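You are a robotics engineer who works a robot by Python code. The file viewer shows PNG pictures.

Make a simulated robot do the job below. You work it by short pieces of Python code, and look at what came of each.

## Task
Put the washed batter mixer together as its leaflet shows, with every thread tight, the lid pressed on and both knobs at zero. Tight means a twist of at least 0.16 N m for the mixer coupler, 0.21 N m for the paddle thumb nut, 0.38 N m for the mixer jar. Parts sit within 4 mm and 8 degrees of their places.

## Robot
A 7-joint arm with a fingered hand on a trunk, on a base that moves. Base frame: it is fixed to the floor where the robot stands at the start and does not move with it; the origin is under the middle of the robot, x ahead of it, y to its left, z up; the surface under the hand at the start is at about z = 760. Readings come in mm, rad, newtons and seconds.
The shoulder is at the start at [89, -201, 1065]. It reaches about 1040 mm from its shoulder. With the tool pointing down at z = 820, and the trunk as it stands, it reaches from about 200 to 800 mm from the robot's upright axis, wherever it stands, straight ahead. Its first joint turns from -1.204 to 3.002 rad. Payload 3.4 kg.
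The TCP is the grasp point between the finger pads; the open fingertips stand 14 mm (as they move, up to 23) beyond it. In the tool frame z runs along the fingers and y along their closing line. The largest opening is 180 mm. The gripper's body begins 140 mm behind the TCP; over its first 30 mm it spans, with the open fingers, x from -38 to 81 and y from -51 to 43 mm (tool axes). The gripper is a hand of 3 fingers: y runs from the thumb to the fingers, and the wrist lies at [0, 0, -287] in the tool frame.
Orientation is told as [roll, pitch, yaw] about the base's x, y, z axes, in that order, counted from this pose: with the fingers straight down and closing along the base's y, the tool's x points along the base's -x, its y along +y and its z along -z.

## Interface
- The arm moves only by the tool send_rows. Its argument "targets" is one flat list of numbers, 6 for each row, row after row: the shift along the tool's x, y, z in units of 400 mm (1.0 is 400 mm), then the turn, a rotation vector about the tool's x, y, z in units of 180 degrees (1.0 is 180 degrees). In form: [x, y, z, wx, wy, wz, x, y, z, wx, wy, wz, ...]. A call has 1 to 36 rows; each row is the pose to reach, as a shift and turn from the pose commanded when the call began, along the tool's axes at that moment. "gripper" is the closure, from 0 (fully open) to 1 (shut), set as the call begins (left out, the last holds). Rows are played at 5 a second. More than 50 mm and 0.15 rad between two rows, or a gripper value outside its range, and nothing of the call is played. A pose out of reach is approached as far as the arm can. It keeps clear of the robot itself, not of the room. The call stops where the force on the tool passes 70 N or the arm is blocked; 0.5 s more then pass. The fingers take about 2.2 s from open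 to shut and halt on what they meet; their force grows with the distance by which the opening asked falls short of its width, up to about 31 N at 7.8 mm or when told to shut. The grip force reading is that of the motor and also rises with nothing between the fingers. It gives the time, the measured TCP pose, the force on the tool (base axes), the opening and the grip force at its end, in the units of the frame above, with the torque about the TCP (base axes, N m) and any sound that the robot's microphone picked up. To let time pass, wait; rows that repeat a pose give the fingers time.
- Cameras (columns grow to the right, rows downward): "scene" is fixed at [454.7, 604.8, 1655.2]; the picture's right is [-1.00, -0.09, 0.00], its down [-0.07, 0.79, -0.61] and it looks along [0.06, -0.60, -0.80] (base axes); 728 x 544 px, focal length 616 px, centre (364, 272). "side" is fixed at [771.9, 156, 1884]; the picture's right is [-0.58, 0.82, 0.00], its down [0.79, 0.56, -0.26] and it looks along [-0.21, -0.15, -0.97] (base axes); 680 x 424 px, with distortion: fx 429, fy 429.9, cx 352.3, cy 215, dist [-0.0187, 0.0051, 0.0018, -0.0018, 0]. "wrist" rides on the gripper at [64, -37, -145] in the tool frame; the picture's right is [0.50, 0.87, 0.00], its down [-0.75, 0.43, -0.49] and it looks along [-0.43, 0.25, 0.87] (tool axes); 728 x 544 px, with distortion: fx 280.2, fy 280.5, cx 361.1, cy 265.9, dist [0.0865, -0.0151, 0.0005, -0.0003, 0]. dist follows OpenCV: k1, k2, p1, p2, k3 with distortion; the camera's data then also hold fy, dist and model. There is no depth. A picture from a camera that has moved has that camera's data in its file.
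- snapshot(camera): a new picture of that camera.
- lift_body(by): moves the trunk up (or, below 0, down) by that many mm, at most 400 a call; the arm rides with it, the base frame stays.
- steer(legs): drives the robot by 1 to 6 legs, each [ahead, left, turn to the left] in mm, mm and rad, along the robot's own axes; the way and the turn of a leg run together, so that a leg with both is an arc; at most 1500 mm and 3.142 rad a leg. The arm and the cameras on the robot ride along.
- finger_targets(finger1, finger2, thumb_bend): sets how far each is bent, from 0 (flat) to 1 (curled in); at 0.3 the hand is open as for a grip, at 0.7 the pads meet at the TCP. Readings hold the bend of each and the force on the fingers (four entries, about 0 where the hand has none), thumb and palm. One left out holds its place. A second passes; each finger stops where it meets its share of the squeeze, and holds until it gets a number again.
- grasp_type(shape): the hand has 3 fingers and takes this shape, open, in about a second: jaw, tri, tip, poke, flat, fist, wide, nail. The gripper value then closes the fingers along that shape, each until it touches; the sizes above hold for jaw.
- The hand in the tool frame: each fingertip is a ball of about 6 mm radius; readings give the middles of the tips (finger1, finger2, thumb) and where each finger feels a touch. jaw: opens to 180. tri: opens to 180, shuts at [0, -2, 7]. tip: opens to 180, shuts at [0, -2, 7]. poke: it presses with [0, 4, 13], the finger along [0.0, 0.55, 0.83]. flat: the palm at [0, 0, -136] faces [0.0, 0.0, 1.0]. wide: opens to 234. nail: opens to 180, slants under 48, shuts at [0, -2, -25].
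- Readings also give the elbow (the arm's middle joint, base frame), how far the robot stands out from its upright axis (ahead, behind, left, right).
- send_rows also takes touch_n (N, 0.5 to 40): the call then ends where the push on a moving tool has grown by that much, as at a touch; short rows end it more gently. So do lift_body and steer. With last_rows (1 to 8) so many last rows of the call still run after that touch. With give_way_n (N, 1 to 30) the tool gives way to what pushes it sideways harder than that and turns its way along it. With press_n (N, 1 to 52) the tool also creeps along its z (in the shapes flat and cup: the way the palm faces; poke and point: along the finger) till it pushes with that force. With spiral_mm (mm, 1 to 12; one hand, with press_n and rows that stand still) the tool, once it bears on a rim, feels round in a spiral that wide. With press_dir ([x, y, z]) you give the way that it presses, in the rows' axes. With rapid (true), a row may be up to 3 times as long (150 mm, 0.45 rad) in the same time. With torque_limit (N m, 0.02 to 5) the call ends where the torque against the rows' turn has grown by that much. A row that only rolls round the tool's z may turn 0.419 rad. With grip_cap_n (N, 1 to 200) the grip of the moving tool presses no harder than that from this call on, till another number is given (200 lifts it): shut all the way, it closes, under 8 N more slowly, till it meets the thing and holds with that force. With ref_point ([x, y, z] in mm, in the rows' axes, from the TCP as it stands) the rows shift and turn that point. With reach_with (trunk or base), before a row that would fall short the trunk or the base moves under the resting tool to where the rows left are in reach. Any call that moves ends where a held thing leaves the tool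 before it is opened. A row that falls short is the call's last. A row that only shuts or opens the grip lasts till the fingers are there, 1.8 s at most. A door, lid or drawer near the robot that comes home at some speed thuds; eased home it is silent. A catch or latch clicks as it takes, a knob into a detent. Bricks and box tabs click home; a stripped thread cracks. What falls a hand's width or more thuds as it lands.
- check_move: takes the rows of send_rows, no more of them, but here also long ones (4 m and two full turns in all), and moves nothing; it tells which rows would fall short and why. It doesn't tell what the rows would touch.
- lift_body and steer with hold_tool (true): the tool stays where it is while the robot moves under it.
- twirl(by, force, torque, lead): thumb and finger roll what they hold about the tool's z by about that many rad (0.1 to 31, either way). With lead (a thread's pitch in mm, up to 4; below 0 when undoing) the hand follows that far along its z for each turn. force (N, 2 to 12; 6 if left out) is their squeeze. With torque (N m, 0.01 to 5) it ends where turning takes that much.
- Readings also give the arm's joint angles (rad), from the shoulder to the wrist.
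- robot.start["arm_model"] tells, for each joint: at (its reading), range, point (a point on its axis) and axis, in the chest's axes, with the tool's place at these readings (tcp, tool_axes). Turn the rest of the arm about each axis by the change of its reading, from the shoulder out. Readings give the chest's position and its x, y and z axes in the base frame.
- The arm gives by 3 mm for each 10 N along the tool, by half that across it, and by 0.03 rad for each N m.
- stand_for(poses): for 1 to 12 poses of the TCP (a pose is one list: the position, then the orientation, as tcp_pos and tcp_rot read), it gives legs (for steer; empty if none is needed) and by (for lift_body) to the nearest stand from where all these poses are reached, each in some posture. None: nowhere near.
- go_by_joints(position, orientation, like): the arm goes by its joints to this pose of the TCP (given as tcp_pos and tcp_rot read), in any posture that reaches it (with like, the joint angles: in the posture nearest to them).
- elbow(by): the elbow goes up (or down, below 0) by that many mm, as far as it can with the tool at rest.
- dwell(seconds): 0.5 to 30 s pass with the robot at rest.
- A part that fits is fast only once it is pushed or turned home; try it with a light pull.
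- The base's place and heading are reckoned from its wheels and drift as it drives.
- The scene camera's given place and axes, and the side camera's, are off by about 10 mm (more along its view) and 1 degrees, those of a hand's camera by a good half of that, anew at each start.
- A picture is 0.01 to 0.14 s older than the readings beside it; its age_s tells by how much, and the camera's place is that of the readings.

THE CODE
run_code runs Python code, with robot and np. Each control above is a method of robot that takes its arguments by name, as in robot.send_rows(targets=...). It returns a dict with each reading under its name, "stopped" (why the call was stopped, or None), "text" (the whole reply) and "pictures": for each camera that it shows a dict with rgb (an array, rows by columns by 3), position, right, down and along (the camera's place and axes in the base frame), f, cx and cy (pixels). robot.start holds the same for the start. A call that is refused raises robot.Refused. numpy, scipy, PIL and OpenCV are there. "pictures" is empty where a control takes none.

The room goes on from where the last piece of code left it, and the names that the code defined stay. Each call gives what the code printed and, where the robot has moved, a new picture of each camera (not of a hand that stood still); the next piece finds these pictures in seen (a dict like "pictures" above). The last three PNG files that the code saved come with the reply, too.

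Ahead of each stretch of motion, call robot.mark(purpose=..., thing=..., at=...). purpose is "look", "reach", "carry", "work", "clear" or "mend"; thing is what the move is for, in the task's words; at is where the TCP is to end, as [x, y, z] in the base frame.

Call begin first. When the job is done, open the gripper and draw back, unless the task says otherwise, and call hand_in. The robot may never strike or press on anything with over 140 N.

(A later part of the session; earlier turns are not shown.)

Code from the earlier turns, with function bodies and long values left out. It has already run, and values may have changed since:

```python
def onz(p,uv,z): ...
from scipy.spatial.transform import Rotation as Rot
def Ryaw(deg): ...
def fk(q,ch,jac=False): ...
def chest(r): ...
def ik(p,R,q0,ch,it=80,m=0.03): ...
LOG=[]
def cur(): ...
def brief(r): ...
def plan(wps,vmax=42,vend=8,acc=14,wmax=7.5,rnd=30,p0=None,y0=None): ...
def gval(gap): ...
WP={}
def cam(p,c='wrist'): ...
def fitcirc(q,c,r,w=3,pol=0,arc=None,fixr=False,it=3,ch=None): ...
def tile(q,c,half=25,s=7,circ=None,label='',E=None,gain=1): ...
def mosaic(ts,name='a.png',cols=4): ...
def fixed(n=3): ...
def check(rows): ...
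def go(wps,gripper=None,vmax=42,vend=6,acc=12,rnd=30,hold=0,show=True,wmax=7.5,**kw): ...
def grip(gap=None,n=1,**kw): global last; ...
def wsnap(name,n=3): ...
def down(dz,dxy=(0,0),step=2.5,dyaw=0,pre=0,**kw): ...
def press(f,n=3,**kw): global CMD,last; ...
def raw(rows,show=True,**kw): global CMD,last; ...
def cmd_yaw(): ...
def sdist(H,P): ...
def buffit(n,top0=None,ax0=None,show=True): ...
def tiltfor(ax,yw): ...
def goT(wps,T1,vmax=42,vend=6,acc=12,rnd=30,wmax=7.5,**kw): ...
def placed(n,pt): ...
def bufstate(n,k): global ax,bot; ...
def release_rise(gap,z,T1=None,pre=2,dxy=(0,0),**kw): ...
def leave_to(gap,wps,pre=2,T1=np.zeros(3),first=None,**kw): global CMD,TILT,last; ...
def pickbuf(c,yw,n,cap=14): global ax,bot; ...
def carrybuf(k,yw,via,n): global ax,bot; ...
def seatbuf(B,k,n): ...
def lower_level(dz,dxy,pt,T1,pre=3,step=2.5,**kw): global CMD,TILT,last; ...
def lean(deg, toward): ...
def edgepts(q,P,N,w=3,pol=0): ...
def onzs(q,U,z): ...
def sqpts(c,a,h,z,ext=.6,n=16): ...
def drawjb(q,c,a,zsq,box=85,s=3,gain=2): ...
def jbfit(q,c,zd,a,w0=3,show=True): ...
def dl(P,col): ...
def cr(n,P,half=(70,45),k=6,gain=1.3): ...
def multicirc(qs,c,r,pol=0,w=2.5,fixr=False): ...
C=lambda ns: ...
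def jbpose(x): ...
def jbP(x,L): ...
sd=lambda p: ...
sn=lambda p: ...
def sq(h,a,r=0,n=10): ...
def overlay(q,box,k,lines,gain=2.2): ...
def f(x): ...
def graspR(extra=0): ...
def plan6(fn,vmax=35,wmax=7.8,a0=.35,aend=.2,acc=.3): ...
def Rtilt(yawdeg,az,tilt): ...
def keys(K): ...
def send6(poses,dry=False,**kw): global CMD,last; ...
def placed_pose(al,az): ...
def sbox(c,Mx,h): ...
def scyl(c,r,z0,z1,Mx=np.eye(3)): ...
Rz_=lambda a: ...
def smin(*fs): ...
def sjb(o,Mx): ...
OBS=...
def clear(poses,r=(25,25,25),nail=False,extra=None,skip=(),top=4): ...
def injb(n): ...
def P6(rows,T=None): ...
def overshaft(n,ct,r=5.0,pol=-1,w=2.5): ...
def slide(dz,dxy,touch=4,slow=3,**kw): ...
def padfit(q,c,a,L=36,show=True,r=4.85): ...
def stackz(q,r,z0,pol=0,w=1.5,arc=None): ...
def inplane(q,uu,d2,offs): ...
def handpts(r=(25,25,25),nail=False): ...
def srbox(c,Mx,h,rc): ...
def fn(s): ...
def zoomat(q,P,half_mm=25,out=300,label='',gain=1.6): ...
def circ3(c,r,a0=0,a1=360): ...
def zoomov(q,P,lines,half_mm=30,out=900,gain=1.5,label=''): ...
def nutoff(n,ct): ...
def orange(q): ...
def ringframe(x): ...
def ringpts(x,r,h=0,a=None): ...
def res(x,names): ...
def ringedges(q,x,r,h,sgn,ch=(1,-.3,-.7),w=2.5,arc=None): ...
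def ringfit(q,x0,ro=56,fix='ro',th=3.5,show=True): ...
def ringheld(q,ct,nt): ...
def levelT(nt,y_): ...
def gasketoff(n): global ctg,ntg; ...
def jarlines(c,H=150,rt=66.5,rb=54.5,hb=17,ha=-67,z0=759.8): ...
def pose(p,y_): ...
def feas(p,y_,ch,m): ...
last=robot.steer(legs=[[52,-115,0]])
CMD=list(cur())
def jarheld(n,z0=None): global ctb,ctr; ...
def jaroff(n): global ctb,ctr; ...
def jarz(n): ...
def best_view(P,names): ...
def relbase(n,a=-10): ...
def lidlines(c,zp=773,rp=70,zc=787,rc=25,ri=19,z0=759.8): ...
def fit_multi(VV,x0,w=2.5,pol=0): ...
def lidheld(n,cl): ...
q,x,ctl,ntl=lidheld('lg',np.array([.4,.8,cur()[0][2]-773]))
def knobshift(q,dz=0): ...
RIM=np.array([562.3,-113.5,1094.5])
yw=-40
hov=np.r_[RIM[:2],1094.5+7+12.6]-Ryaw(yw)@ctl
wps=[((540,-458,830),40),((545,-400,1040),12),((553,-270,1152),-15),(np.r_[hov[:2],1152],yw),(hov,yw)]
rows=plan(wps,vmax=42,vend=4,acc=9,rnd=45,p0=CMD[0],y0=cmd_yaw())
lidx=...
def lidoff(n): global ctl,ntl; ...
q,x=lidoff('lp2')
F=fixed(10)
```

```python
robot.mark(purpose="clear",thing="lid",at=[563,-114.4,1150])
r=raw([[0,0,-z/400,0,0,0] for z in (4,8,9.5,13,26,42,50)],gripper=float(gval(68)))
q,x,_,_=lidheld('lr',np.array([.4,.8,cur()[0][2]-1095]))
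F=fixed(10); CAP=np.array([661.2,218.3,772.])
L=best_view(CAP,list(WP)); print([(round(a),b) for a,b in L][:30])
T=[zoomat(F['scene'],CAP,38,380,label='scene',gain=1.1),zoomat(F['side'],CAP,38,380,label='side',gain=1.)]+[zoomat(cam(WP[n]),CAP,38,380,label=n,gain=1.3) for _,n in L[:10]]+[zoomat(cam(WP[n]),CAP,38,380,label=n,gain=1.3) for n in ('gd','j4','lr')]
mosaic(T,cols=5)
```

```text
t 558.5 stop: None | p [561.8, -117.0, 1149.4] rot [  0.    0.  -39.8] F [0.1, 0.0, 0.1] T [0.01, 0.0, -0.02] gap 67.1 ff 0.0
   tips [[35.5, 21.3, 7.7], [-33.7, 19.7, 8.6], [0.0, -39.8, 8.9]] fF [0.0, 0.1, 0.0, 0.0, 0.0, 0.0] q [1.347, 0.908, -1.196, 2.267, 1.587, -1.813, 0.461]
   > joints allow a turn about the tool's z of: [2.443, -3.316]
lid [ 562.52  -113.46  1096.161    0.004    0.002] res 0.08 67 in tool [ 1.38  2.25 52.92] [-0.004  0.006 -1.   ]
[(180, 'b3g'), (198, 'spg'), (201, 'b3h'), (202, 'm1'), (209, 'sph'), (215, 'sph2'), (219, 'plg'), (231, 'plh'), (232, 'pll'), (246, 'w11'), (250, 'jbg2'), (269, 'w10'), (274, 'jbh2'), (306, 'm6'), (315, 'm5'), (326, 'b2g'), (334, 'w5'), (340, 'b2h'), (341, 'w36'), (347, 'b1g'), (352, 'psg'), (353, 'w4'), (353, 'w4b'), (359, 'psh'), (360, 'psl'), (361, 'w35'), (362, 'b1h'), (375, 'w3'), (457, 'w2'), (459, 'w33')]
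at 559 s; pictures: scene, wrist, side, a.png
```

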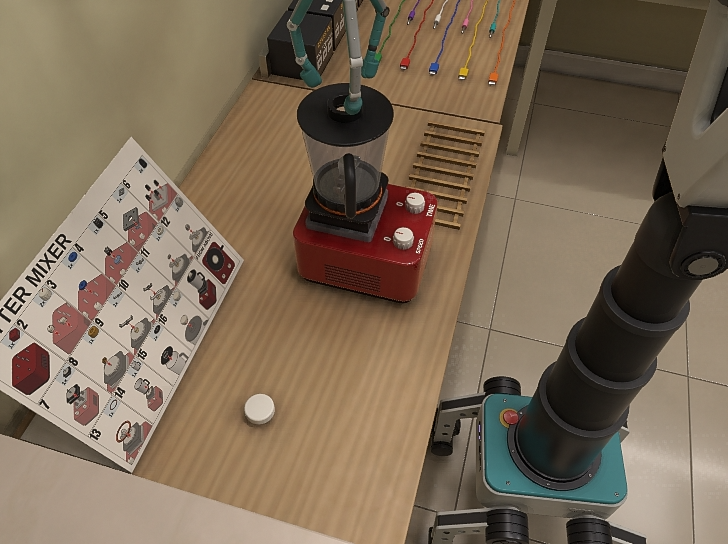

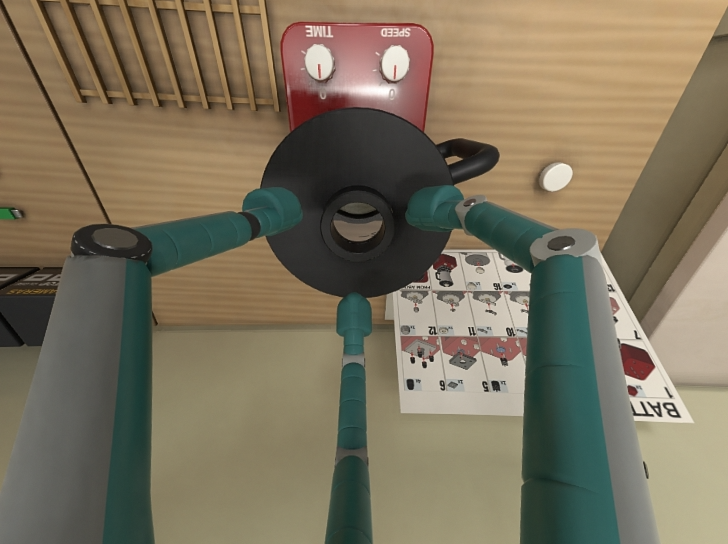

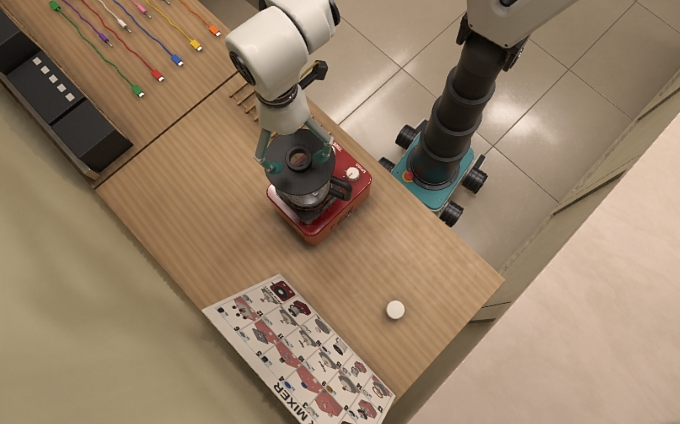

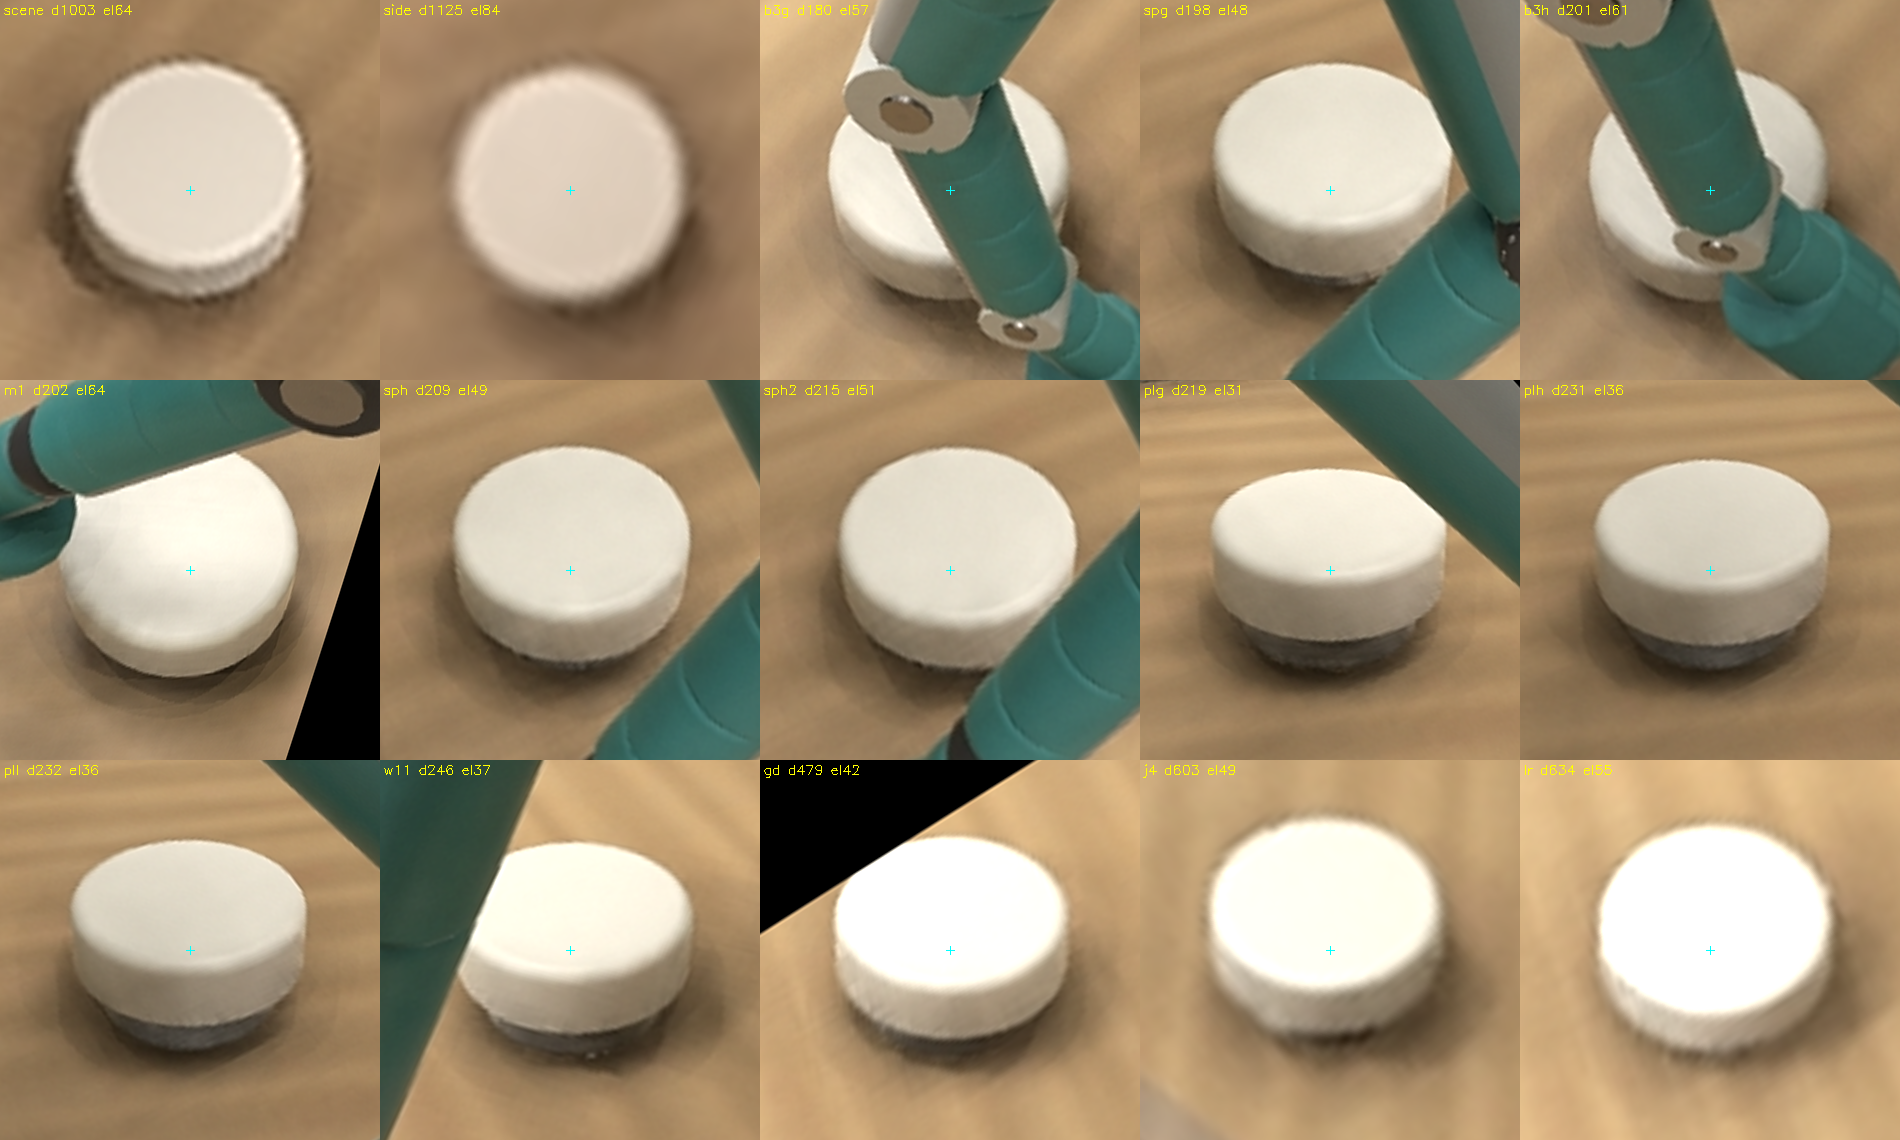

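```python
OBS.pop('lid',None); JC=np.array([562.5,-113.3])
OBS['jar']=smin(scyl(JC,71,945,1099),scyl(JC,26,1090,1112),sbox(np.r_[JC+88*np.array([np.cos(np.radians(100)),np.sin(np.radians(100))]),1035],Rot.from_euler('z',100,degrees=True).as_matrix(),np.array([24,10,52])))
CMD=[cur()[0],CMD[1]]; print(last['elbow'],last['joint angles'],last['chest position'])
CAPXY=np.array([661.0,218.5]); yw=-20
wps=[((590,20,1152),-35),((645,170,1050),-25),(np.r_[CAPXY,900],yw),(np.r_[CAPXY,812],yw)]
rows=plan(wps,vmax=42,vend=6,acc=12,rnd=60,p0=CMD[0],y0=cmd_yaw())
def armpath(rows,q0,ch):
    qq=np.array(q0,float)
    for p_,y_ in rows:
        qq,e,ps=ik(p_,Ryaw(y_),qq,ch,it=60)
        seg=np.concatenate([np.linspace(ps[a],ps[b],12) for a,b in ((1,3),(3,5))]); d=OBS['jar'](seg); dc=OBS['counter'](seg)
        print(np.round(p_),round(y_),'e',round(e,1),'elbow',np.round(ps[3]),'arm-jar',round(d.min()),'counter',round(dc.min()),np.round(qq,2),end=' '); clear([(p_,y_)],r=(40,)*3,skip=('cap','table','stack','jb'),top=1)
armpath(rows,last['joint angles'],chest(last)); print(check(rows))
print([ (l['tcp_pos'],l['elbow'],l['chest position'][2]) for l in LOG if l['tcp_pos'][1]>200 and l['tcp_pos'][0]>600][:3])
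```

```text
[384.8, -420.1, 1353.5] [1.347, 0.908, -1.196, 2.267, 1.587, -1.813, 0.461] [110.6, 55.8, 1399.6]
[ 564. -106. 1150.] -39 e 0.1 elbow [ 391. -419. 1351.] arm-jar 308 counter 678 [ 1.35  0.88 -1.2   2.25  1.58 -1.81  0.46] clearance [('jar', (24.0, 0, 40))]
[ 569.  -83. 1150.] -39 e 0.0 elbow [ 407. -402. 1350.] arm-jar 303 counter 661 [ 1.36  0.82 -1.21  2.23  1.58 -1.82  0.48] clearance [('jar', (23.5, 0, 40))]
[ 576.  -49. 1151.] -37 e 0.0 elbow [ 430. -375. 1348.] arm-jar 294 counter 634 [ 1.37  0.73 -1.23  2.18  1.57 -1.83  0.51] clearance [('jar', (25.3, 0, 40))]
[ 584.  -10. 1149.] -36 e 0.0 elbow [ 453. -342. 1347.] arm-jar 283 counter 603 [ 1.38  0.63 -1.25  2.12  1.55 -1.83  0.53] clearance [('jar', (35.7, 0, 40))]
[ 595.   28. 1140.] -34 e 0.0 elbow [ 470. -308. 1342.] arm-jar 268 counter 569 [ 1.38  0.53 -1.28  2.05  1.51 -1.82  0.52] clearance [('jar', (41.9, 0, 40))]
[ 606.   63. 1123.] -32 e 0.0 elbow [ 483. -276. 1334.] arm-jar 250 counter 531 [ 1.37  0.44 -1.32  1.97  1.46 -1.79  0.49] clearance [('jar', (44.6, 0, 43))]
[ 618.   95. 1101.] -30 e 0.0 elbow [ 491. -245. 1325.] arm-jar 232 counter 493 [ 1.35  0.35 -1.36  1.88  1.41 -1.76  0.44] clearance [('jar', (63.8, 0, 46))]
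[ 629.  127. 1079.] -28 e 0.0 elbow [ 497. -213. 1317.] arm-jar 216 counter 454 [ 1.34  0.27 -1.39  1.77  1.37 -1.73  0.39] clearance [('jar', (80.7, 0, 53))]
[ 640.  156. 1052.] -26 e 0.0 elbow [ 499. -183. 1307.] arm-jar 201 counter 414 [ 1.32  0.19 -1.43  1.67  1.33 -1.68  0.33] clearance [('jar', (95.8, 0, 54))]
[ 647.  178. 1019.] -24 e 0.0 elbow [ 497. -159. 1294.] arm-jar 185 counter 374 [ 1.28  0.13 -1.47  1.57  1.29 -1.63  0.27] clearance [('jar', (114.4, 0, 54))]
[652. 192. 982.] -23 e 0.0 elbow [ 493. -140. 1278.] arm-jar 167 counter 336 [ 1.25  0.08 -1.51  1.48  1.25 -1.57  0.22] clearance [('jar', (129.5, 0, 54))]
[656. 204. 943.] -21 e 0.0 elbow [ 487. -121. 1262.] arm-jar 151 counter 300 [ 1.21  0.03 -1.55  1.38  1.21 -1.51  0.16] clearance [('jar', (142.3, 0, 54))]
[659. 214. 904.] -20 e 0.0 elbow [ 479. -102. 1247.] arm-jar 137 counter 267 [ 1.16 -0.02 -1.59  1.27  1.18 -1.45  0.11] clearance [('counter', (144.2, 0, 14))]
[661. 218. 864.] -20 e 0.0 elbow [ 469.  -86. 1231.] arm-jar 118 counter 239 [ 1.12 -0.06 -1.62  1.16  1.16 -1.38  0.06] clearance [('leaflet', (133.9, 0, 24))]
[661. 218. 835.] -20 e 0.0 elbow [ 461.  -75. 1219.] arm-jar 103 counter 224 [ 1.08 -0.09 -1.64  1.09  1.14 -1.33  0.03] clearance [('leaflet', (119.6, 0, 24))]
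[661. 218. 818.] -20 e 0.0 elbow [ 456.  -68. 1212.] arm-jar 96 counter 217 [ 1.06 -0.11 -1.66  1.03  1.14 -1.3   0.  ] clearance [('leaflet', (111.1, 0, 24))]
[661. 218. 812.] -20 e 0.1 elbow [ 454.  -65. 1210.] arm-jar 93 counter 215 [ 1.05 -0.11 -1.66  1.01  1.14 -1.29 -0.  ] clearance [('leaflet', (108.4, 0, 24))]
every row is in reach
[([722.6, 340.2, 777.2], [434.9, 70.4, 1120.1], 1254.8), ([722.4, 340.3, 777.0], [433.2, 70.2, 1121.6], 1254.8), ([631.5, 294.2, 794.8], [447.4, -22.6, 1122.1], 1255.3)]
at 559 s; pictures: scene, wrist, side
```

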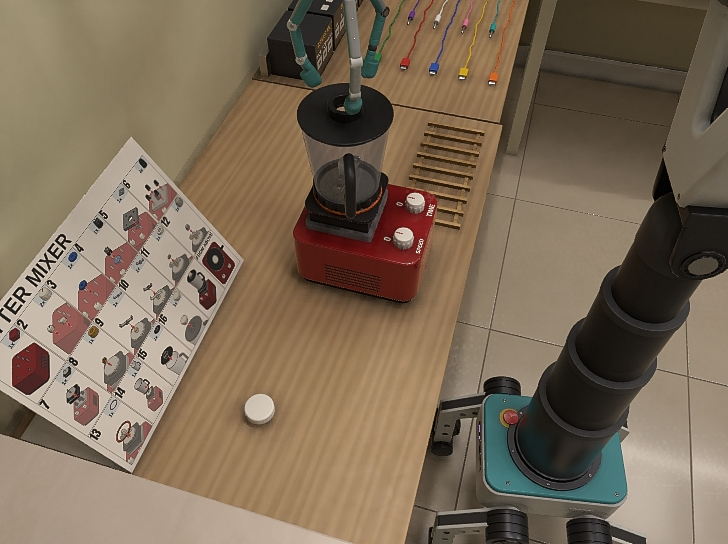

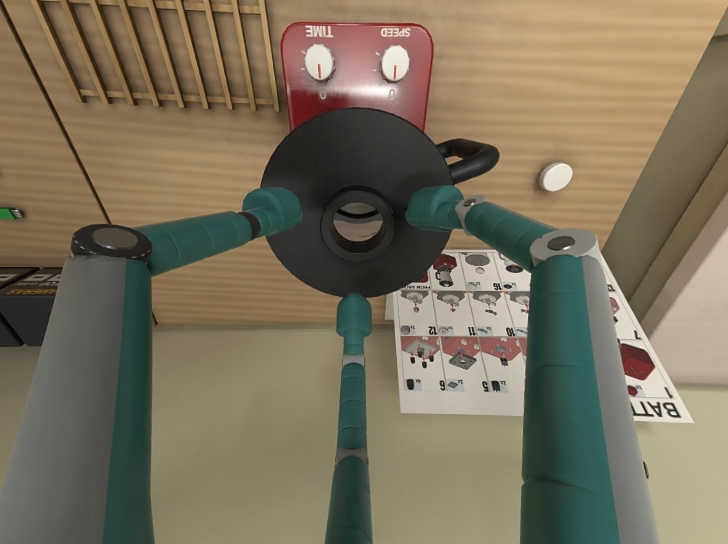

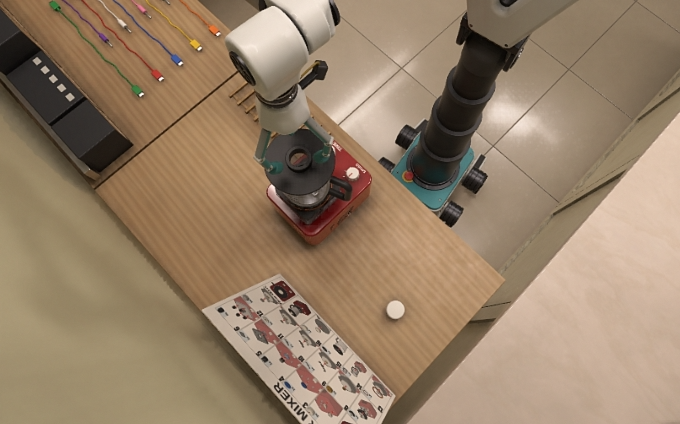

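```python
ch=chest(last); sh=np.array([-35,120,0.]); ch2=(ch[0]+sh,ch[1]); p1=CMD[0]+sh
wps=[((600,130,1080),-30),(np.r_[CAPXY,920],yw),(np.r_[CAPXY,784],yw)]
rows=plan(wps,vmax=42,vend=6,acc=12,rnd=60,p0=p1,y0=cmd_yaw())
armpath(rows,last['joint angles'],ch2)
print(onz(F['side'],(503,279),759.8), onz(F['side'],(480,232),0))
```

```text
[ 532.   12. 1144.] -39 e 0.2 elbow [ 354. -300. 1349.] arm-jar 294 counter 591 [ 1.34  0.89 -1.21  2.24  1.57 -1.81  0.44] clearance [('jar', (46.7, 0, 20))]
[ 542.   30. 1135.] -38 e 0.0 elbow [ 368. -285. 1343.] arm-jar 282 counter 570 [ 1.33  0.83 -1.23  2.2   1.54 -1.8   0.43] clearance [('jar', (36.0, 0, 40))]
[ 558.   57. 1120.] -36 e 0.0 elbow [ 387. -261. 1334.] arm-jar 264 counter 539 [ 1.32  0.75 -1.26  2.14  1.49 -1.79  0.41] clearance [('jar', (31.1, 0, 40))]
[ 576.   89. 1102.] -33 e 0.0 elbow [ 407. -232. 1324.] arm-jar 246 counter 503 [ 1.31  0.66 -1.3   2.06  1.44 -1.77  0.37] clearance [('jar', (45.7, 0, 44))]
[ 594.  118. 1081.] -31 e 0.0 elbow [ 422. -203. 1314.] arm-jar 227 counter 465 [ 1.3   0.57 -1.33  1.96  1.39 -1.74  0.32] clearance [('jar', (64.2, 0, 52))]
[ 609.  143. 1053.] -28 e 0.0 elbow [ 431. -177. 1302.] arm-jar 209 counter 427 [ 1.27  0.5  -1.37  1.87  1.34 -1.7   0.26] clearance [('jar', (73.5, 0, 54))]
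[ 623.  163. 1021.] -26 e 0.0 elbow [ 437. -155. 1288.] arm-jar 192 counter 388 [ 1.25  0.44 -1.41  1.78  1.29 -1.65  0.2 ] clearance [('jar', (90.2, 0, 54))]
[635. 181. 987.] -24 e 0.0 elbow [ 440. -131. 1275.] arm-jar 177 counter 350 [ 1.22  0.37 -1.44  1.67  1.24 -1.6   0.13] clearance [('jar', (112.1, 0, 54))]
[648. 199. 953.] -22 e 0.0 elbow [ 443. -106. 1262.] arm-jar 162 counter 311 [ 1.19  0.3  -1.48  1.56  1.21 -1.54  0.06] clearance [('jar', (133.7, 0, 54))]
[656. 212. 916.] -21 e 0.0 elbow [ 441.  -83. 1248.] arm-jar 147 counter 276 [ 1.16  0.25 -1.51  1.44  1.18 -1.48 -0.  ] clearance [('counter', (146.2, 0, 14))]
[661. 218. 876.] -20 e 0.0 elbow [ 437.  -66. 1232.] arm-jar 128 counter 246 [ 1.12  0.2  -1.54  1.34  1.15 -1.41 -0.05] clearance [('leaflet', (140.1, 0, 24))]
[661. 218. 836.] -20 e 0.0 elbow [ 430.  -52. 1215.] arm-jar 109 counter 225 [ 1.07  0.17 -1.57  1.25  1.12 -1.35 -0.09] clearance [('leaflet', (120.0, 0, 24))]
[661. 218. 807.] -20 e 0.0 elbow [ 424.  -41. 1204.] arm-jar 99 counter 213 [ 1.04  0.14 -1.59  1.17  1.11 -1.3  -0.12] clearance [('leaflet', (106.3, 0, 24))]
[661. 218. 790.] -20 e 0.0 elbow [ 420.  -33. 1197.] arm-jar 95 counter 208 [ 1.02  0.11 -1.6   1.11  1.1  -1.27 -0.14] clearance [('leaflet', (100.1, 0, 34))]
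[661. 218. 784.] -20 e 0.1 elbow [ 419.  -30. 1195.] arm-jar 94 counter 207 [ 1.02  0.11 -1.6   1.1   1.1  -1.26 -0.15] clearance [('leaflet', (97.3, 0, 34))]
[430.73164216 409.67010611 759.8       ] [ 81.52092354 386.70241462   0.        ]
at 559 s; pictures: none, as the robot has not moved
```

```python
def swivel(p_,y_,qq,ch,dz):
    qq,e,ps=ik(np.array(p_,float),Ryaw(y_),qq,ch); z0=ps[3][2]
    for _ in range(400):
        pp,RR,ps,Jm=fk(qq,ch,True); nv=np.linalg.svd(Jm)[2][-1]
        if (fk(qq+nv*.01,ch)[2][3][2]-ps[3][2])*dz<0: nv=-nv
        q2,e,ps=ik(np.array(p_,float),Ryaw(y_),qq+nv*.01,ch)
        if e>1 or np.abs(q2-qq).max()<1e-3: break
        qq=q2
        if abs(ps[3][2]-z0)>=abs(dz): break
    return qq
ch=chest(last); qq=np.array(last['joint angles'])
for p_,y_ in plan([((590,20,1152),-35),((645,170,1050),-25),(np.r_[CAPXY,920],yw)],p0=CMD[0],y0=cmd_yaw()): qq,e,ps=ik(p_,Ryaw(y_),qq,ch)
for dz in (40,80,120):
    q2=swivel(np.r_[CAPXY,920],yw,qq,ch,dz); print('raise',dz)
    armpath([(np.r_[CAPXY,z],yw) for z in (920,850,784)],q2,ch)
print('at the start')
for dz in (60,120):
    q2=swivel(CMD[0],cmd_yaw(),np.array(last['joint angles']),ch,dz); print('raise',dz,np.round(q2,2),np.round(fk(q2,ch)[2][3]))
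    rows=plan([((590,20,1152),-35),((645,170,1050),-25),(np.r_[CAPXY,900],yw),(np.r_[CAPXY,784],yw)],p0=CMD[0],y0=cmd_yaw(),rnd=60)
    for p_,y_ in rows[:-1]: q2,e,ps=ik(p_,Ryaw(y_),q2,ch)
    armpath(rows[-1:],q2,ch)
```

```text
raise 40
[661. 218. 920.] -20 e 0.1 elbow [ 496.  -99. 1296.] arm-jar 175 counter 273 [ 1.31 -0.03 -1.75  1.29  1.37 -1.34  0.15] clearance [('counter', (139.7, 0, 14))]
[661. 218. 850.] -20 e 0.2 elbow [ 481.  -79. 1259.] arm-jar 130 counter 232 [ 1.21 -0.08 -1.81  1.14  1.32 -1.24  0.09] clearance [('leaflet', (126.9, 0, 24))]
[661. 218. 784.] -20 e 0.0 elbow [ 457.  -48. 1224.] arm-jar 97 counter 207 [ 1.11 -0.16 -1.85  0.92  1.3  -1.15 -0.01] clearance [('leaflet', (97.3, 0, 34))]
raise 80
[661. 218. 920.] -20 e 0.2 elbow [ 503.  -89. 1335.] arm-jar 198 counter 273 [ 1.43 -0.06 -1.92  1.29  1.52 -1.21  0.16] clearance [('counter', (139.7, 0, 14))]
[661. 218. 850.] -20 e 0.2 elbow [ 490.  -70. 1291.] arm-jar 149 counter 232 [ 1.31 -0.11 -1.98  1.15  1.48 -1.13  0.11] clearance [('leaflet', (126.9, 0, 24))]
[661. 218. 784.] -20 e 0.0 elbow [ 467.  -40. 1247.] arm-jar 112 counter 207 [ 1.19 -0.19 -2.01  0.93  1.46 -1.06  0.01] clearance [('leaflet', (97.3, 0, 34))]
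raise 120
[661. 218. 920.] -20 e 0.0 elbow [ 505.  -70. 1375.] arm-jar 219 counter 273 [ 1.55 -0.11 -2.1   1.29  1.71 -1.07  0.16] clearance [('counter', (139.7, 0, 14))]
[661. 218. 850.] -20 e 0.2 elbow [ 494.  -52. 1325.] arm-jar 170 counter 232 [ 1.42 -0.16 -2.15  1.15  1.66 -1.01  0.11] clearance [('leaflet', (126.9, 0, 24))]
[661. 218. 784.] -20 e 0.0 elbow [ 472.  -27. 1271.] arm-jar 127 counter 207 [ 1.27 -0.23 -2.19  0.93  1.64 -0.97  0.02] clearance [('leaflet', (97.3, 0, 34))]
at the start
raise 60 [ 1.62  0.95 -1.51  2.26  1.65 -1.63  0.44] [ 377. -435. 1412.]
[661. 218. 784.] -20 e 0.2 elbow [ 457.  -48. 1223.] arm-jar 97 counter 207 [ 1.1  -0.16 -1.85  0.92  1.3  -1.15 -0.01] clearance [('leaflet', (97.3, 0, 34))]
raise 120 [ 1.9   0.93 -1.83  2.26  1.73 -1.45  0.42] [ 372. -431. 1473.]
[661. 218. 784.] -20 e 0.2 elbow [ 467.  -40. 1249.] arm-jar 113 counter 207 [ 1.19 -0.19 -2.02  0.93  1.47 -1.06  0.02] clearance [('leaflet', (97.3, 0, 34))]
at 559 s; pictures: none, as the robot has not moved
```

```python
robot.mark(purpose="reach",thing="white cap",at=[661,218.5,784])
r=go([((590,20,1152),-35),((648,180,1060),-25),(np.r_[CAPXY,930],yw)],rnd=60,gripper=float(gval(66)))
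print('elbow',last['elbow'])
last=robot.elbow(by=120); brief(last); print('elbow',last['elbow'])
wsnap('ch'); q=cam(WP['ch']); p_,R_=q['tcp']
c,rr,E,e=fitcirc(q,np.r_[CAPXY,782.5],22.5,w=4,pol=1,arc=[yw+30-100,yw+30+100]); print('cap',np.round(c,2),round(rr,2),round(e,2),'tcp',np.round(p_,1),CMD[0])
armpath([(np.r_[CAPXY,z],yw) for z in (930,850,784)],last['joint angles'],chest(last))
F=fixed(3); mosaic([tile(q,c,35,10,[(c,rr)],'',E,gain=1.2)])
```

```text
t 561.9 stop: None | p [661.7, 219.7, 929.4] rot [ -0.2  -0.3 -20.2] F [0.0, 0.3, -0.2] T [0.0, -0.02, -0.02] gap 65.4 ff 0.0
   tips [[34.9, 20.5, 8.0], [-33.7, 19.7, 8.6], [0.0, -39.8, 8.9]] fF [0.0, 0.1, 0.1, 0.1, 0.0, 0.1] q [1.237, -0.012, -1.628, 1.309, 1.251, -1.442, 0.138]
   > joints allow a turn about the tool's z of: [3.316, -3.142]
   err [ 0.7  1.2 -0.6]
elbow [486.3, -100.4, 1273.1]
t 563.4 stop: None | p [662.6, 218.7, 928.0] rot [ -0.2  -0.3 -20.3] F [-0.2, -0.6, -1.0] T [0.03, -0.03, 0.02] gap 65.4 ff 0.1
   tips [[34.9, 20.5, 8.0], [-33.7, 19.7, 8.6], [0.0, -39.8, 8.9]] fF [0.0, 0.0, 0.0, 0.1, 0.1, 0.1] q [1.611, -0.119, -2.129, 1.328, 1.756, -1.042, 0.173]
elbow [503.7, -66.6, 1389.4]
cap [661.47 217.96 782.5 ] 22.57 0.1 tcp [662.4 218.5 928.1] [661.  218.5 930. ]
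[661. 218. 930.] -20 e 0.1 elbow [ 505.  -66. 1392.] arm-jar 231 counter 280 [ 1.61 -0.11 -2.12  1.33  1.76 -1.04  0.16] clearance [('counter', (139.7, 0, 14))]
[661. 218. 850.] -20 e 0.3 elbow [ 496.  -47. 1333.] arm-jar 174 counter 232 [ 1.46 -0.16 -2.19  1.17  1.71 -0.97  0.11] clearance [('leaflet', (126.9, 0, 24))]
[661. 218. 784.] -20 e 0.0 elbow [ 476.  -24. 1278.] arm-jar 131 counter 207 [ 1.3  -0.23 -2.22  0.97  1.69 -0.94  0.03] clearance [('leaflet', (97.3, 0, 34))]
at 563 s; pictures: scene, wrist, side, a.png
```

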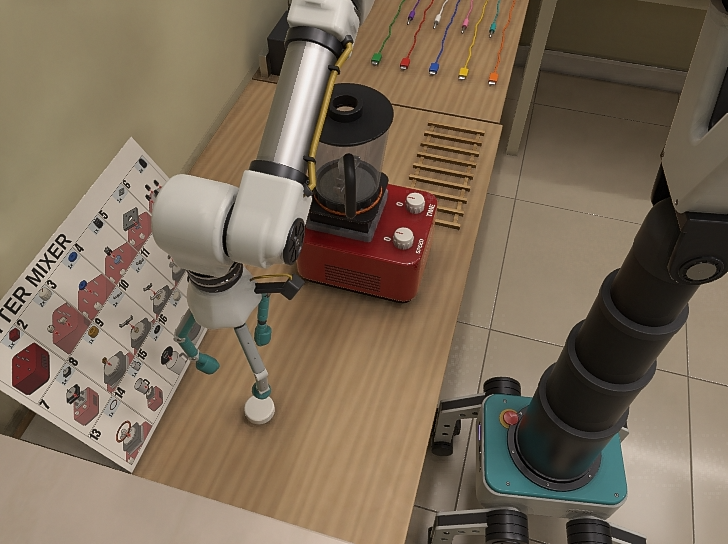

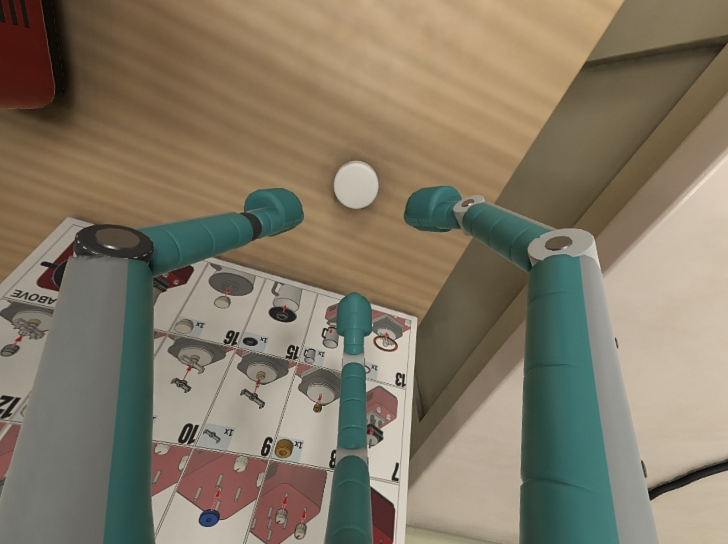

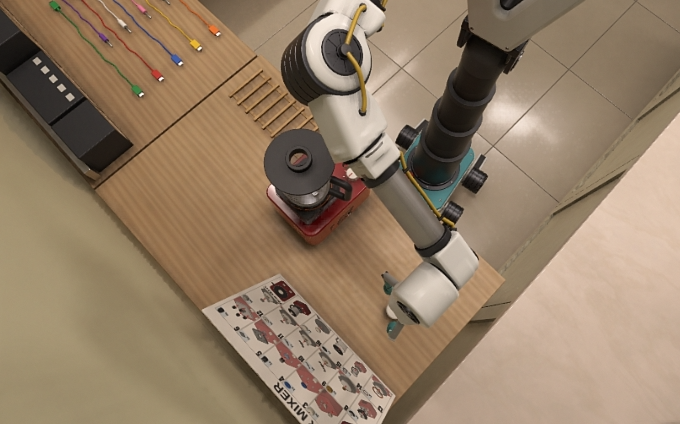

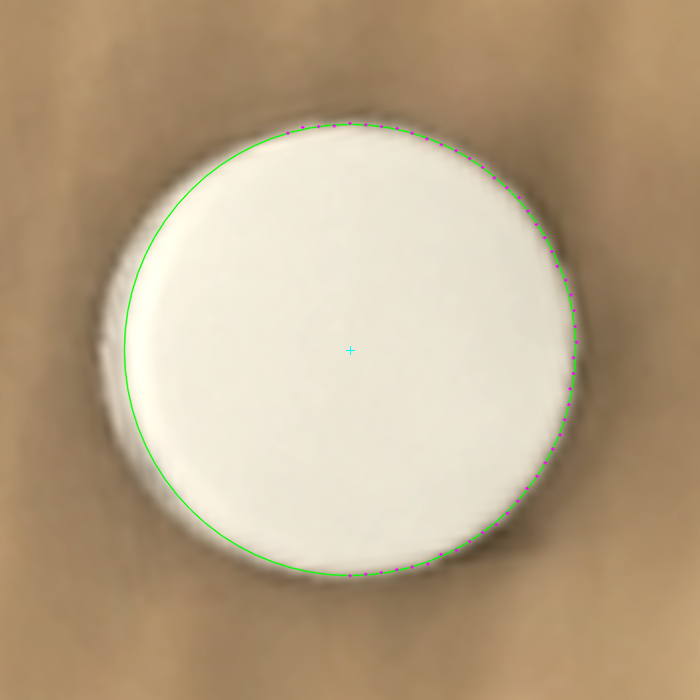

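```python
r=go([(np.array([660.6,217.5,784.8]),yw)],vmax=38,vend=4,acc=11,gripper=float(gval(56)))
print('elbow',last['elbow'])
def capheld(n,ct):
    wsnap(n); q=cam(WP[n]); p_,R_=q['tcp']; yy=np.degrees(np.arctan2(*(p_-q['position'])[1::-1]))
    c,rr,E,e=fitcirc(q,p_+R_@ct,22.5,w=2.5,pol=1,arc=[yy-95,yy+95]); print('cap',np.round(c,2),round(rr,2),round(e,2),len(E),'in tool',np.round(R_.T@(c-p_),2))
    return q,c,R_.T@(c-p_),tile(q,c,35,10,[(c,rr)],n,E,gain=1.2)
q,c,ctc,im=capheld('ch2',np.array([.4,.8,cur()[0][2]-782.5]))
if np.linalg.norm(ctc[:2]-[.45,.8])<2.5 and 781.5<q['tcp'][0][2]<786.5:
    r=grip(None,grip_cap_n=12)
    q,c,ctc,im2=capheld('cg',ctc); mosaic([im,im2])
else: mosaic([im])
```

```text
t 565.8 stop: None | p [663.1, 218.1, 782.6] rot [ -0.2  -0.3 -20.2] F [0.2, 0.5, 0.0] T [-0.01, 0.0, -0.01] gap 54.4 ff 0.0
   tips [[29.1, 16.9, 7.6], [-29.1, 17.7, 6.5], [0.3, -34.3, 7.7]] fF [0.1, 0.0, 0.1, 0.1, 0.0, 0.0] q [1.272, -0.197, -2.136, 0.99, 1.578, -0.997, 0.056]
   > joints allow a turn about the tool's z of: [2.967, -2.967]
   err [ 2.5  0.6 -2.2]
elbow [478.2, -37.3, 1267.5]
cap [660.84 218.78 781.61] 22.69 0.09 48 in tool [ 1.3  -0.07  0.1 ]
t 567.0 stop: None | p [663.2, 217.6, 782.4] rot [ -0.2  -0.3 -20.3] F [0.7, -0.1, 1.1] T [0.0, -0.02, -0.02] gap 41.0 ff 12.0
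   tips [[24.1, 15.2, 6.1], [-22.5, 13.2, 7.3], [-0.7, -25.0, 6.9]] fF [11.0, 11.0, 0.0, 0.0, 11.8, 0.0] q [1.272, -0.195, -2.136, 0.99, 1.576, -0.997, 0.056]
   > mean force: [0.22, -0.23, 0.0]
   > touch: [[21.1, 12.5, 6.5], [-18.1, 11.2, 6.9], [-0.4, -21.0, 8.0]]
   > joints allow a turn about the tool's z of: [2.967, -2.967]
cap [663.43 219.49 784.01] 22.8 0.09 48 in tool [1.01 1.97 0.09]
at 567 s; pictures: scene, wrist, side, a.png
```

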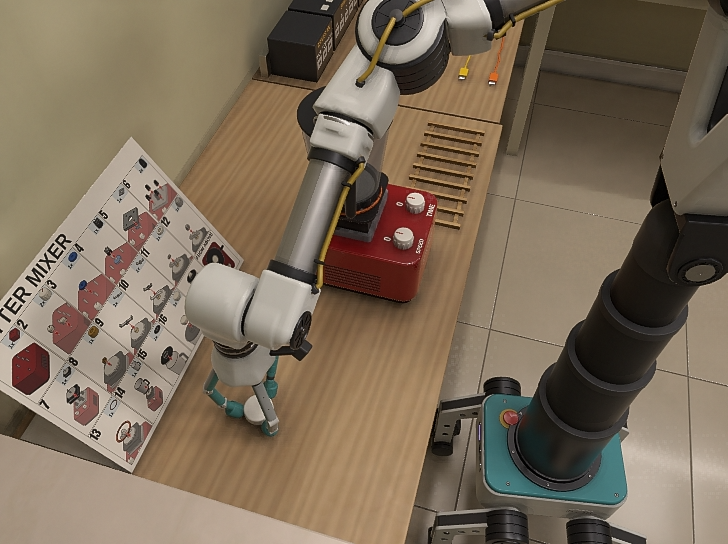

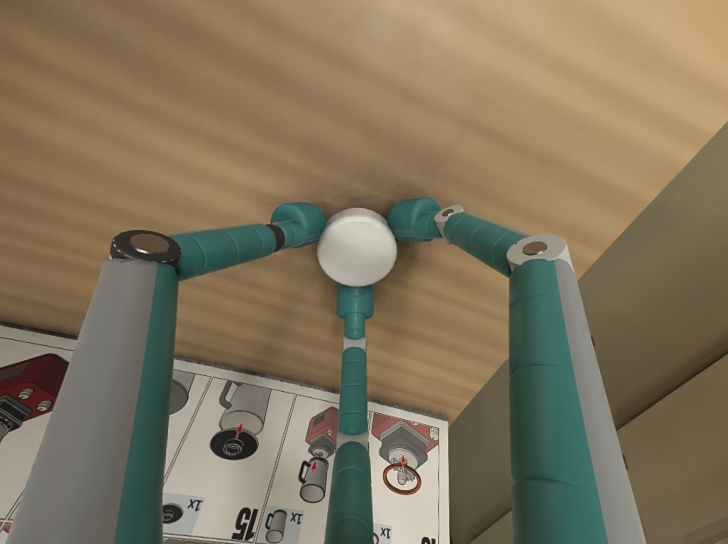

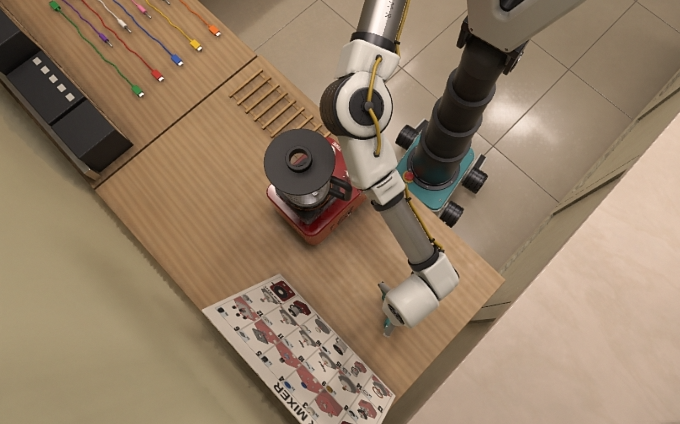

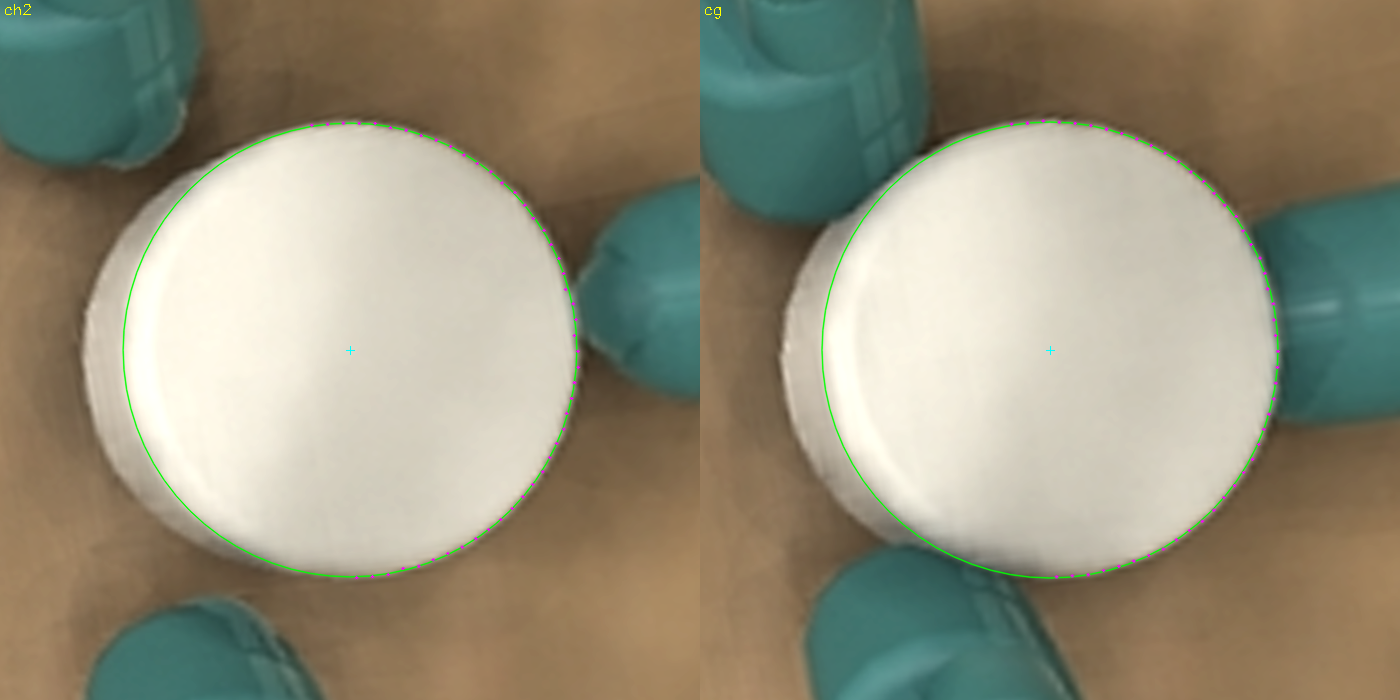

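```python
ctc=np.array([1.35,1.75,-.8]); yw=-30
hov=np.r_[562.5,-113.4,1141-.8]-Ryaw(yw)@np.r_[ctc[:2],0]
wps=[((661,218,900),-20),((645,170,1070),-22),((595,20,1163),-26),(np.r_[hov[:2],1163],yw),(hov,yw)]
rows=plan(wps,vmax=42,vend=4,acc=9,rnd=45,p0=CMD[0],y0=cmd_yaw())
qq=np.array(last['joint angles']); ch=chest(last); m=[]
for p_,y_ in rows:
    qq,e,ps=ik(p_,Ryaw(y_),qq,ch); m.append(round(OBS['jar'](np.concatenate([np.linspace(ps[a],ps[b],12) for a,b in ((1,3),(3,5))])).min()))
print(m); clear(P6(rows[:-3]),r=(28,)*3,extra=np.array([[0,0,5,20],[12,0,17,7],[-12,0,17,7],[0,12,17,7],[0,-12,17,7]]),skip=('cap','table','stack','jb'))
robot.mark(purpose="carry",thing="white cap",at=hov.tolist())
r=go(wps,vmax=42,vend=4,acc=9,rnd=45); print('elbow',last['elbow'])
def capoff(n):
    q,c,ct,im=capheld(n,ctc); p_,R_=q['tcp']
    cl,rl,El,el=fitcirc(q,np.r_[562.5,-113.4,1095.5],70.75,w=3.5,pol=0); o_=q['position']; cl2=o_+(cl-o_)*70.75/rl
    print('lid',np.round(cl2,2),round(rl,2),round(el,2),len(El),'cap - lid',np.round(c-cl2,2)); return c-cl2,[im,tile(q,cl,87.5,4,[(cl,rl)],'lid',El,gain=1.6)]
off,T=capoff('cs'); mosaic(T)
```

```text
[125, 135, 152, 176, 202, 229, 254, 281, 304, 320, 329, 337, 346, 349, 344, 339, 337, 331, 319, 315]
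clearance [('jar', (24.9, 16, 77)), ('leaflet', (104.5, 0, 34)), ('counter', (138.0, 0, 64)), ('mixer', (173.8, 0, 54))]
t 572.1 stop: None | p [562.5, -115.1, 1138.9] rot [ -0.1  -0.3 -29.8] F [0.4, -0.6, -0.5] T [-0.01, 0.0, 0.01] gap 41.0 ff 11.9
   tips [[24.0, 14.5, 7.3], [-22.5, 13.2, 7.3], [-0.7, -25.0, 6.9]] fF [11.0, 11.4, 0.0, 0.1, 12.3, 0.0] q [2.026, 0.887, -1.986, 2.265, 1.749, -1.36, 0.253]
   > touch: [[20.8, 11.6, 6.4], [-19.4, 11.4, 7.3], [0.4, -20.8, 6.8]]
   > joints allow a turn about the tool's z of: [2.793, -3.142]
   err [-0.3  0.5 -1.3]
elbow [372.5, -420.6, 1497.7]
cap [ 561.84 -113.19 1138.71] 22.7 0.09 48 in tool [ 1.21  1.36 -0.8 ]
lid [ 562.29 -112.58 1095.82] 70.87 0.07 51 cap - lid [-0.46 -0.62 42.89]
at 572 s; pictures: scene, wrist, side, a.png
```

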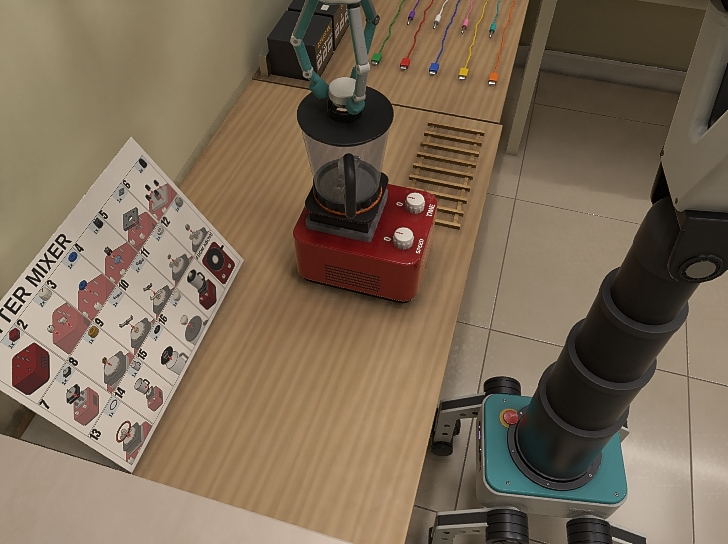

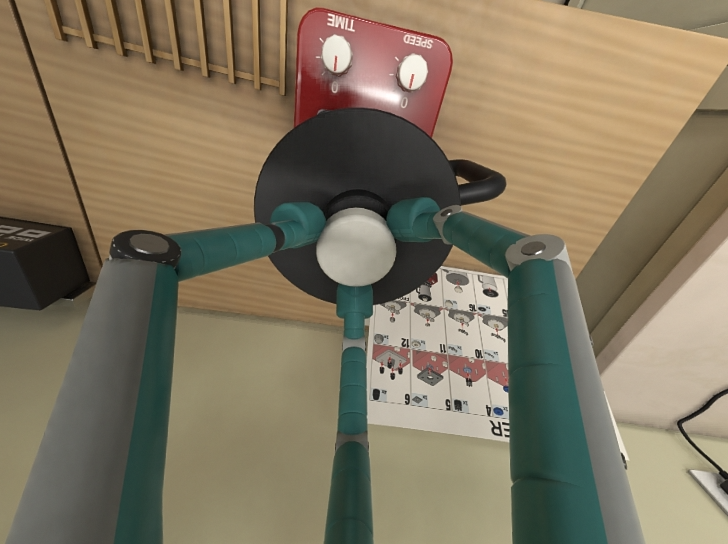

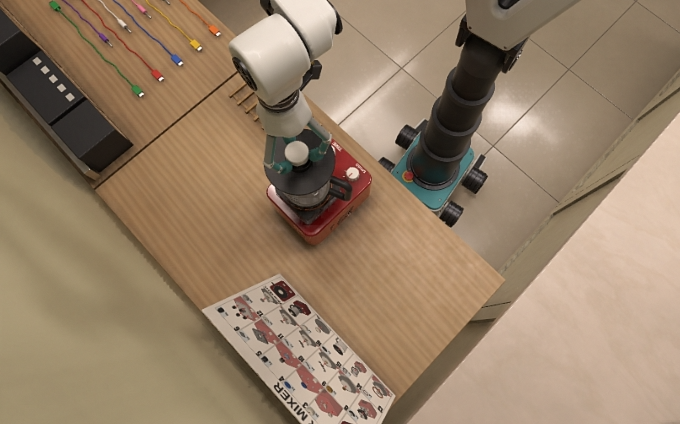

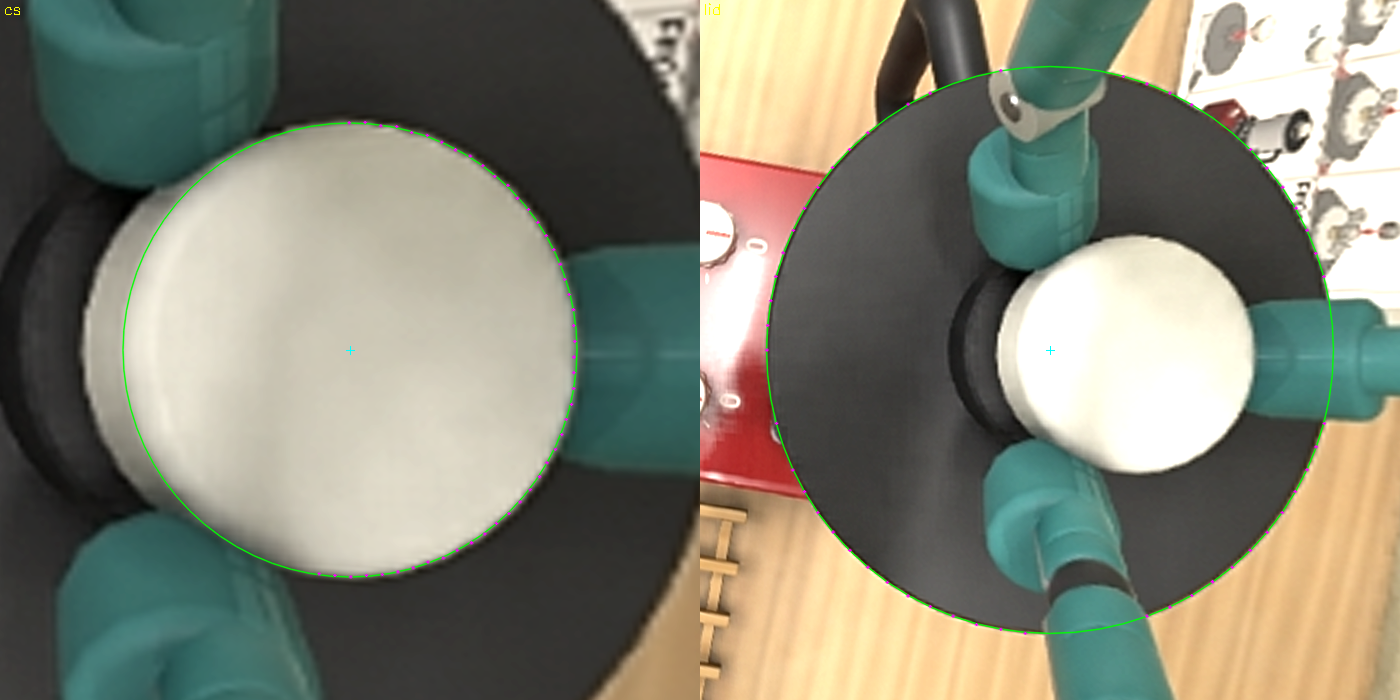

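```python
robot.mark(purpose="carry",thing="white cap",at=(cur()[0]+[.5,.6,-16]).tolist())
r=down(19,dxy=(.5,.6),step=2,pre=1,touch_n=3)
off,T=capoff('cd'); F=fixed(10); mosaic([T[1],zoomat(F['scene'],np.r_[JC,1110],50,700,gain=1.6)])
```

```text
t 573.6 stop: stopped in row 5: the force on the tool changed by as much as was asked; the commanded pose now lies on the row's line, as far along as the tool got | p [563.0, -113.9, 1133.3] rot [ -0.1  -0.3 -29.8] F [-0.4, 0.0, -0.7] T [-0.03, -0.01, -0.01] gap 41.7 ff 11.8
   tips [[23.6, 12.9, 7.4], [-22.0, 11.8, 6.6], [0.0, -25.8, 6.9]] fF [12.1, 11.3, 0.0, 0.1, 12.5, 0.0] q [2.018, 0.883, -1.988, 2.265, 1.738, -1.353, 0.258]
   > touch: [[20.7, 10.8, 7.4], [-18.5, 10.9, 7.2], [0.0, -22.6, 6.7]]
   > joints allow a turn about the tool's z of: [2.793, -3.142]
   > stopped in row 5: the force on the tool changed by as much as was asked; the commanded pose now lies on the row's line, as far along as the tool got
   err [-0.3  1.1 12.1]
cap [ 561.99 -112.29 1134.4 ] 22.69 0.09 48 in tool [ 1.01  0.55 -0.8 ]
lid [ 562.44 -112.92 1095.82] 70.88 0.01 52 cap - lid [-0.45  0.64 38.58]
at 574 s; pictures: scene, wrist, side, a.png
```

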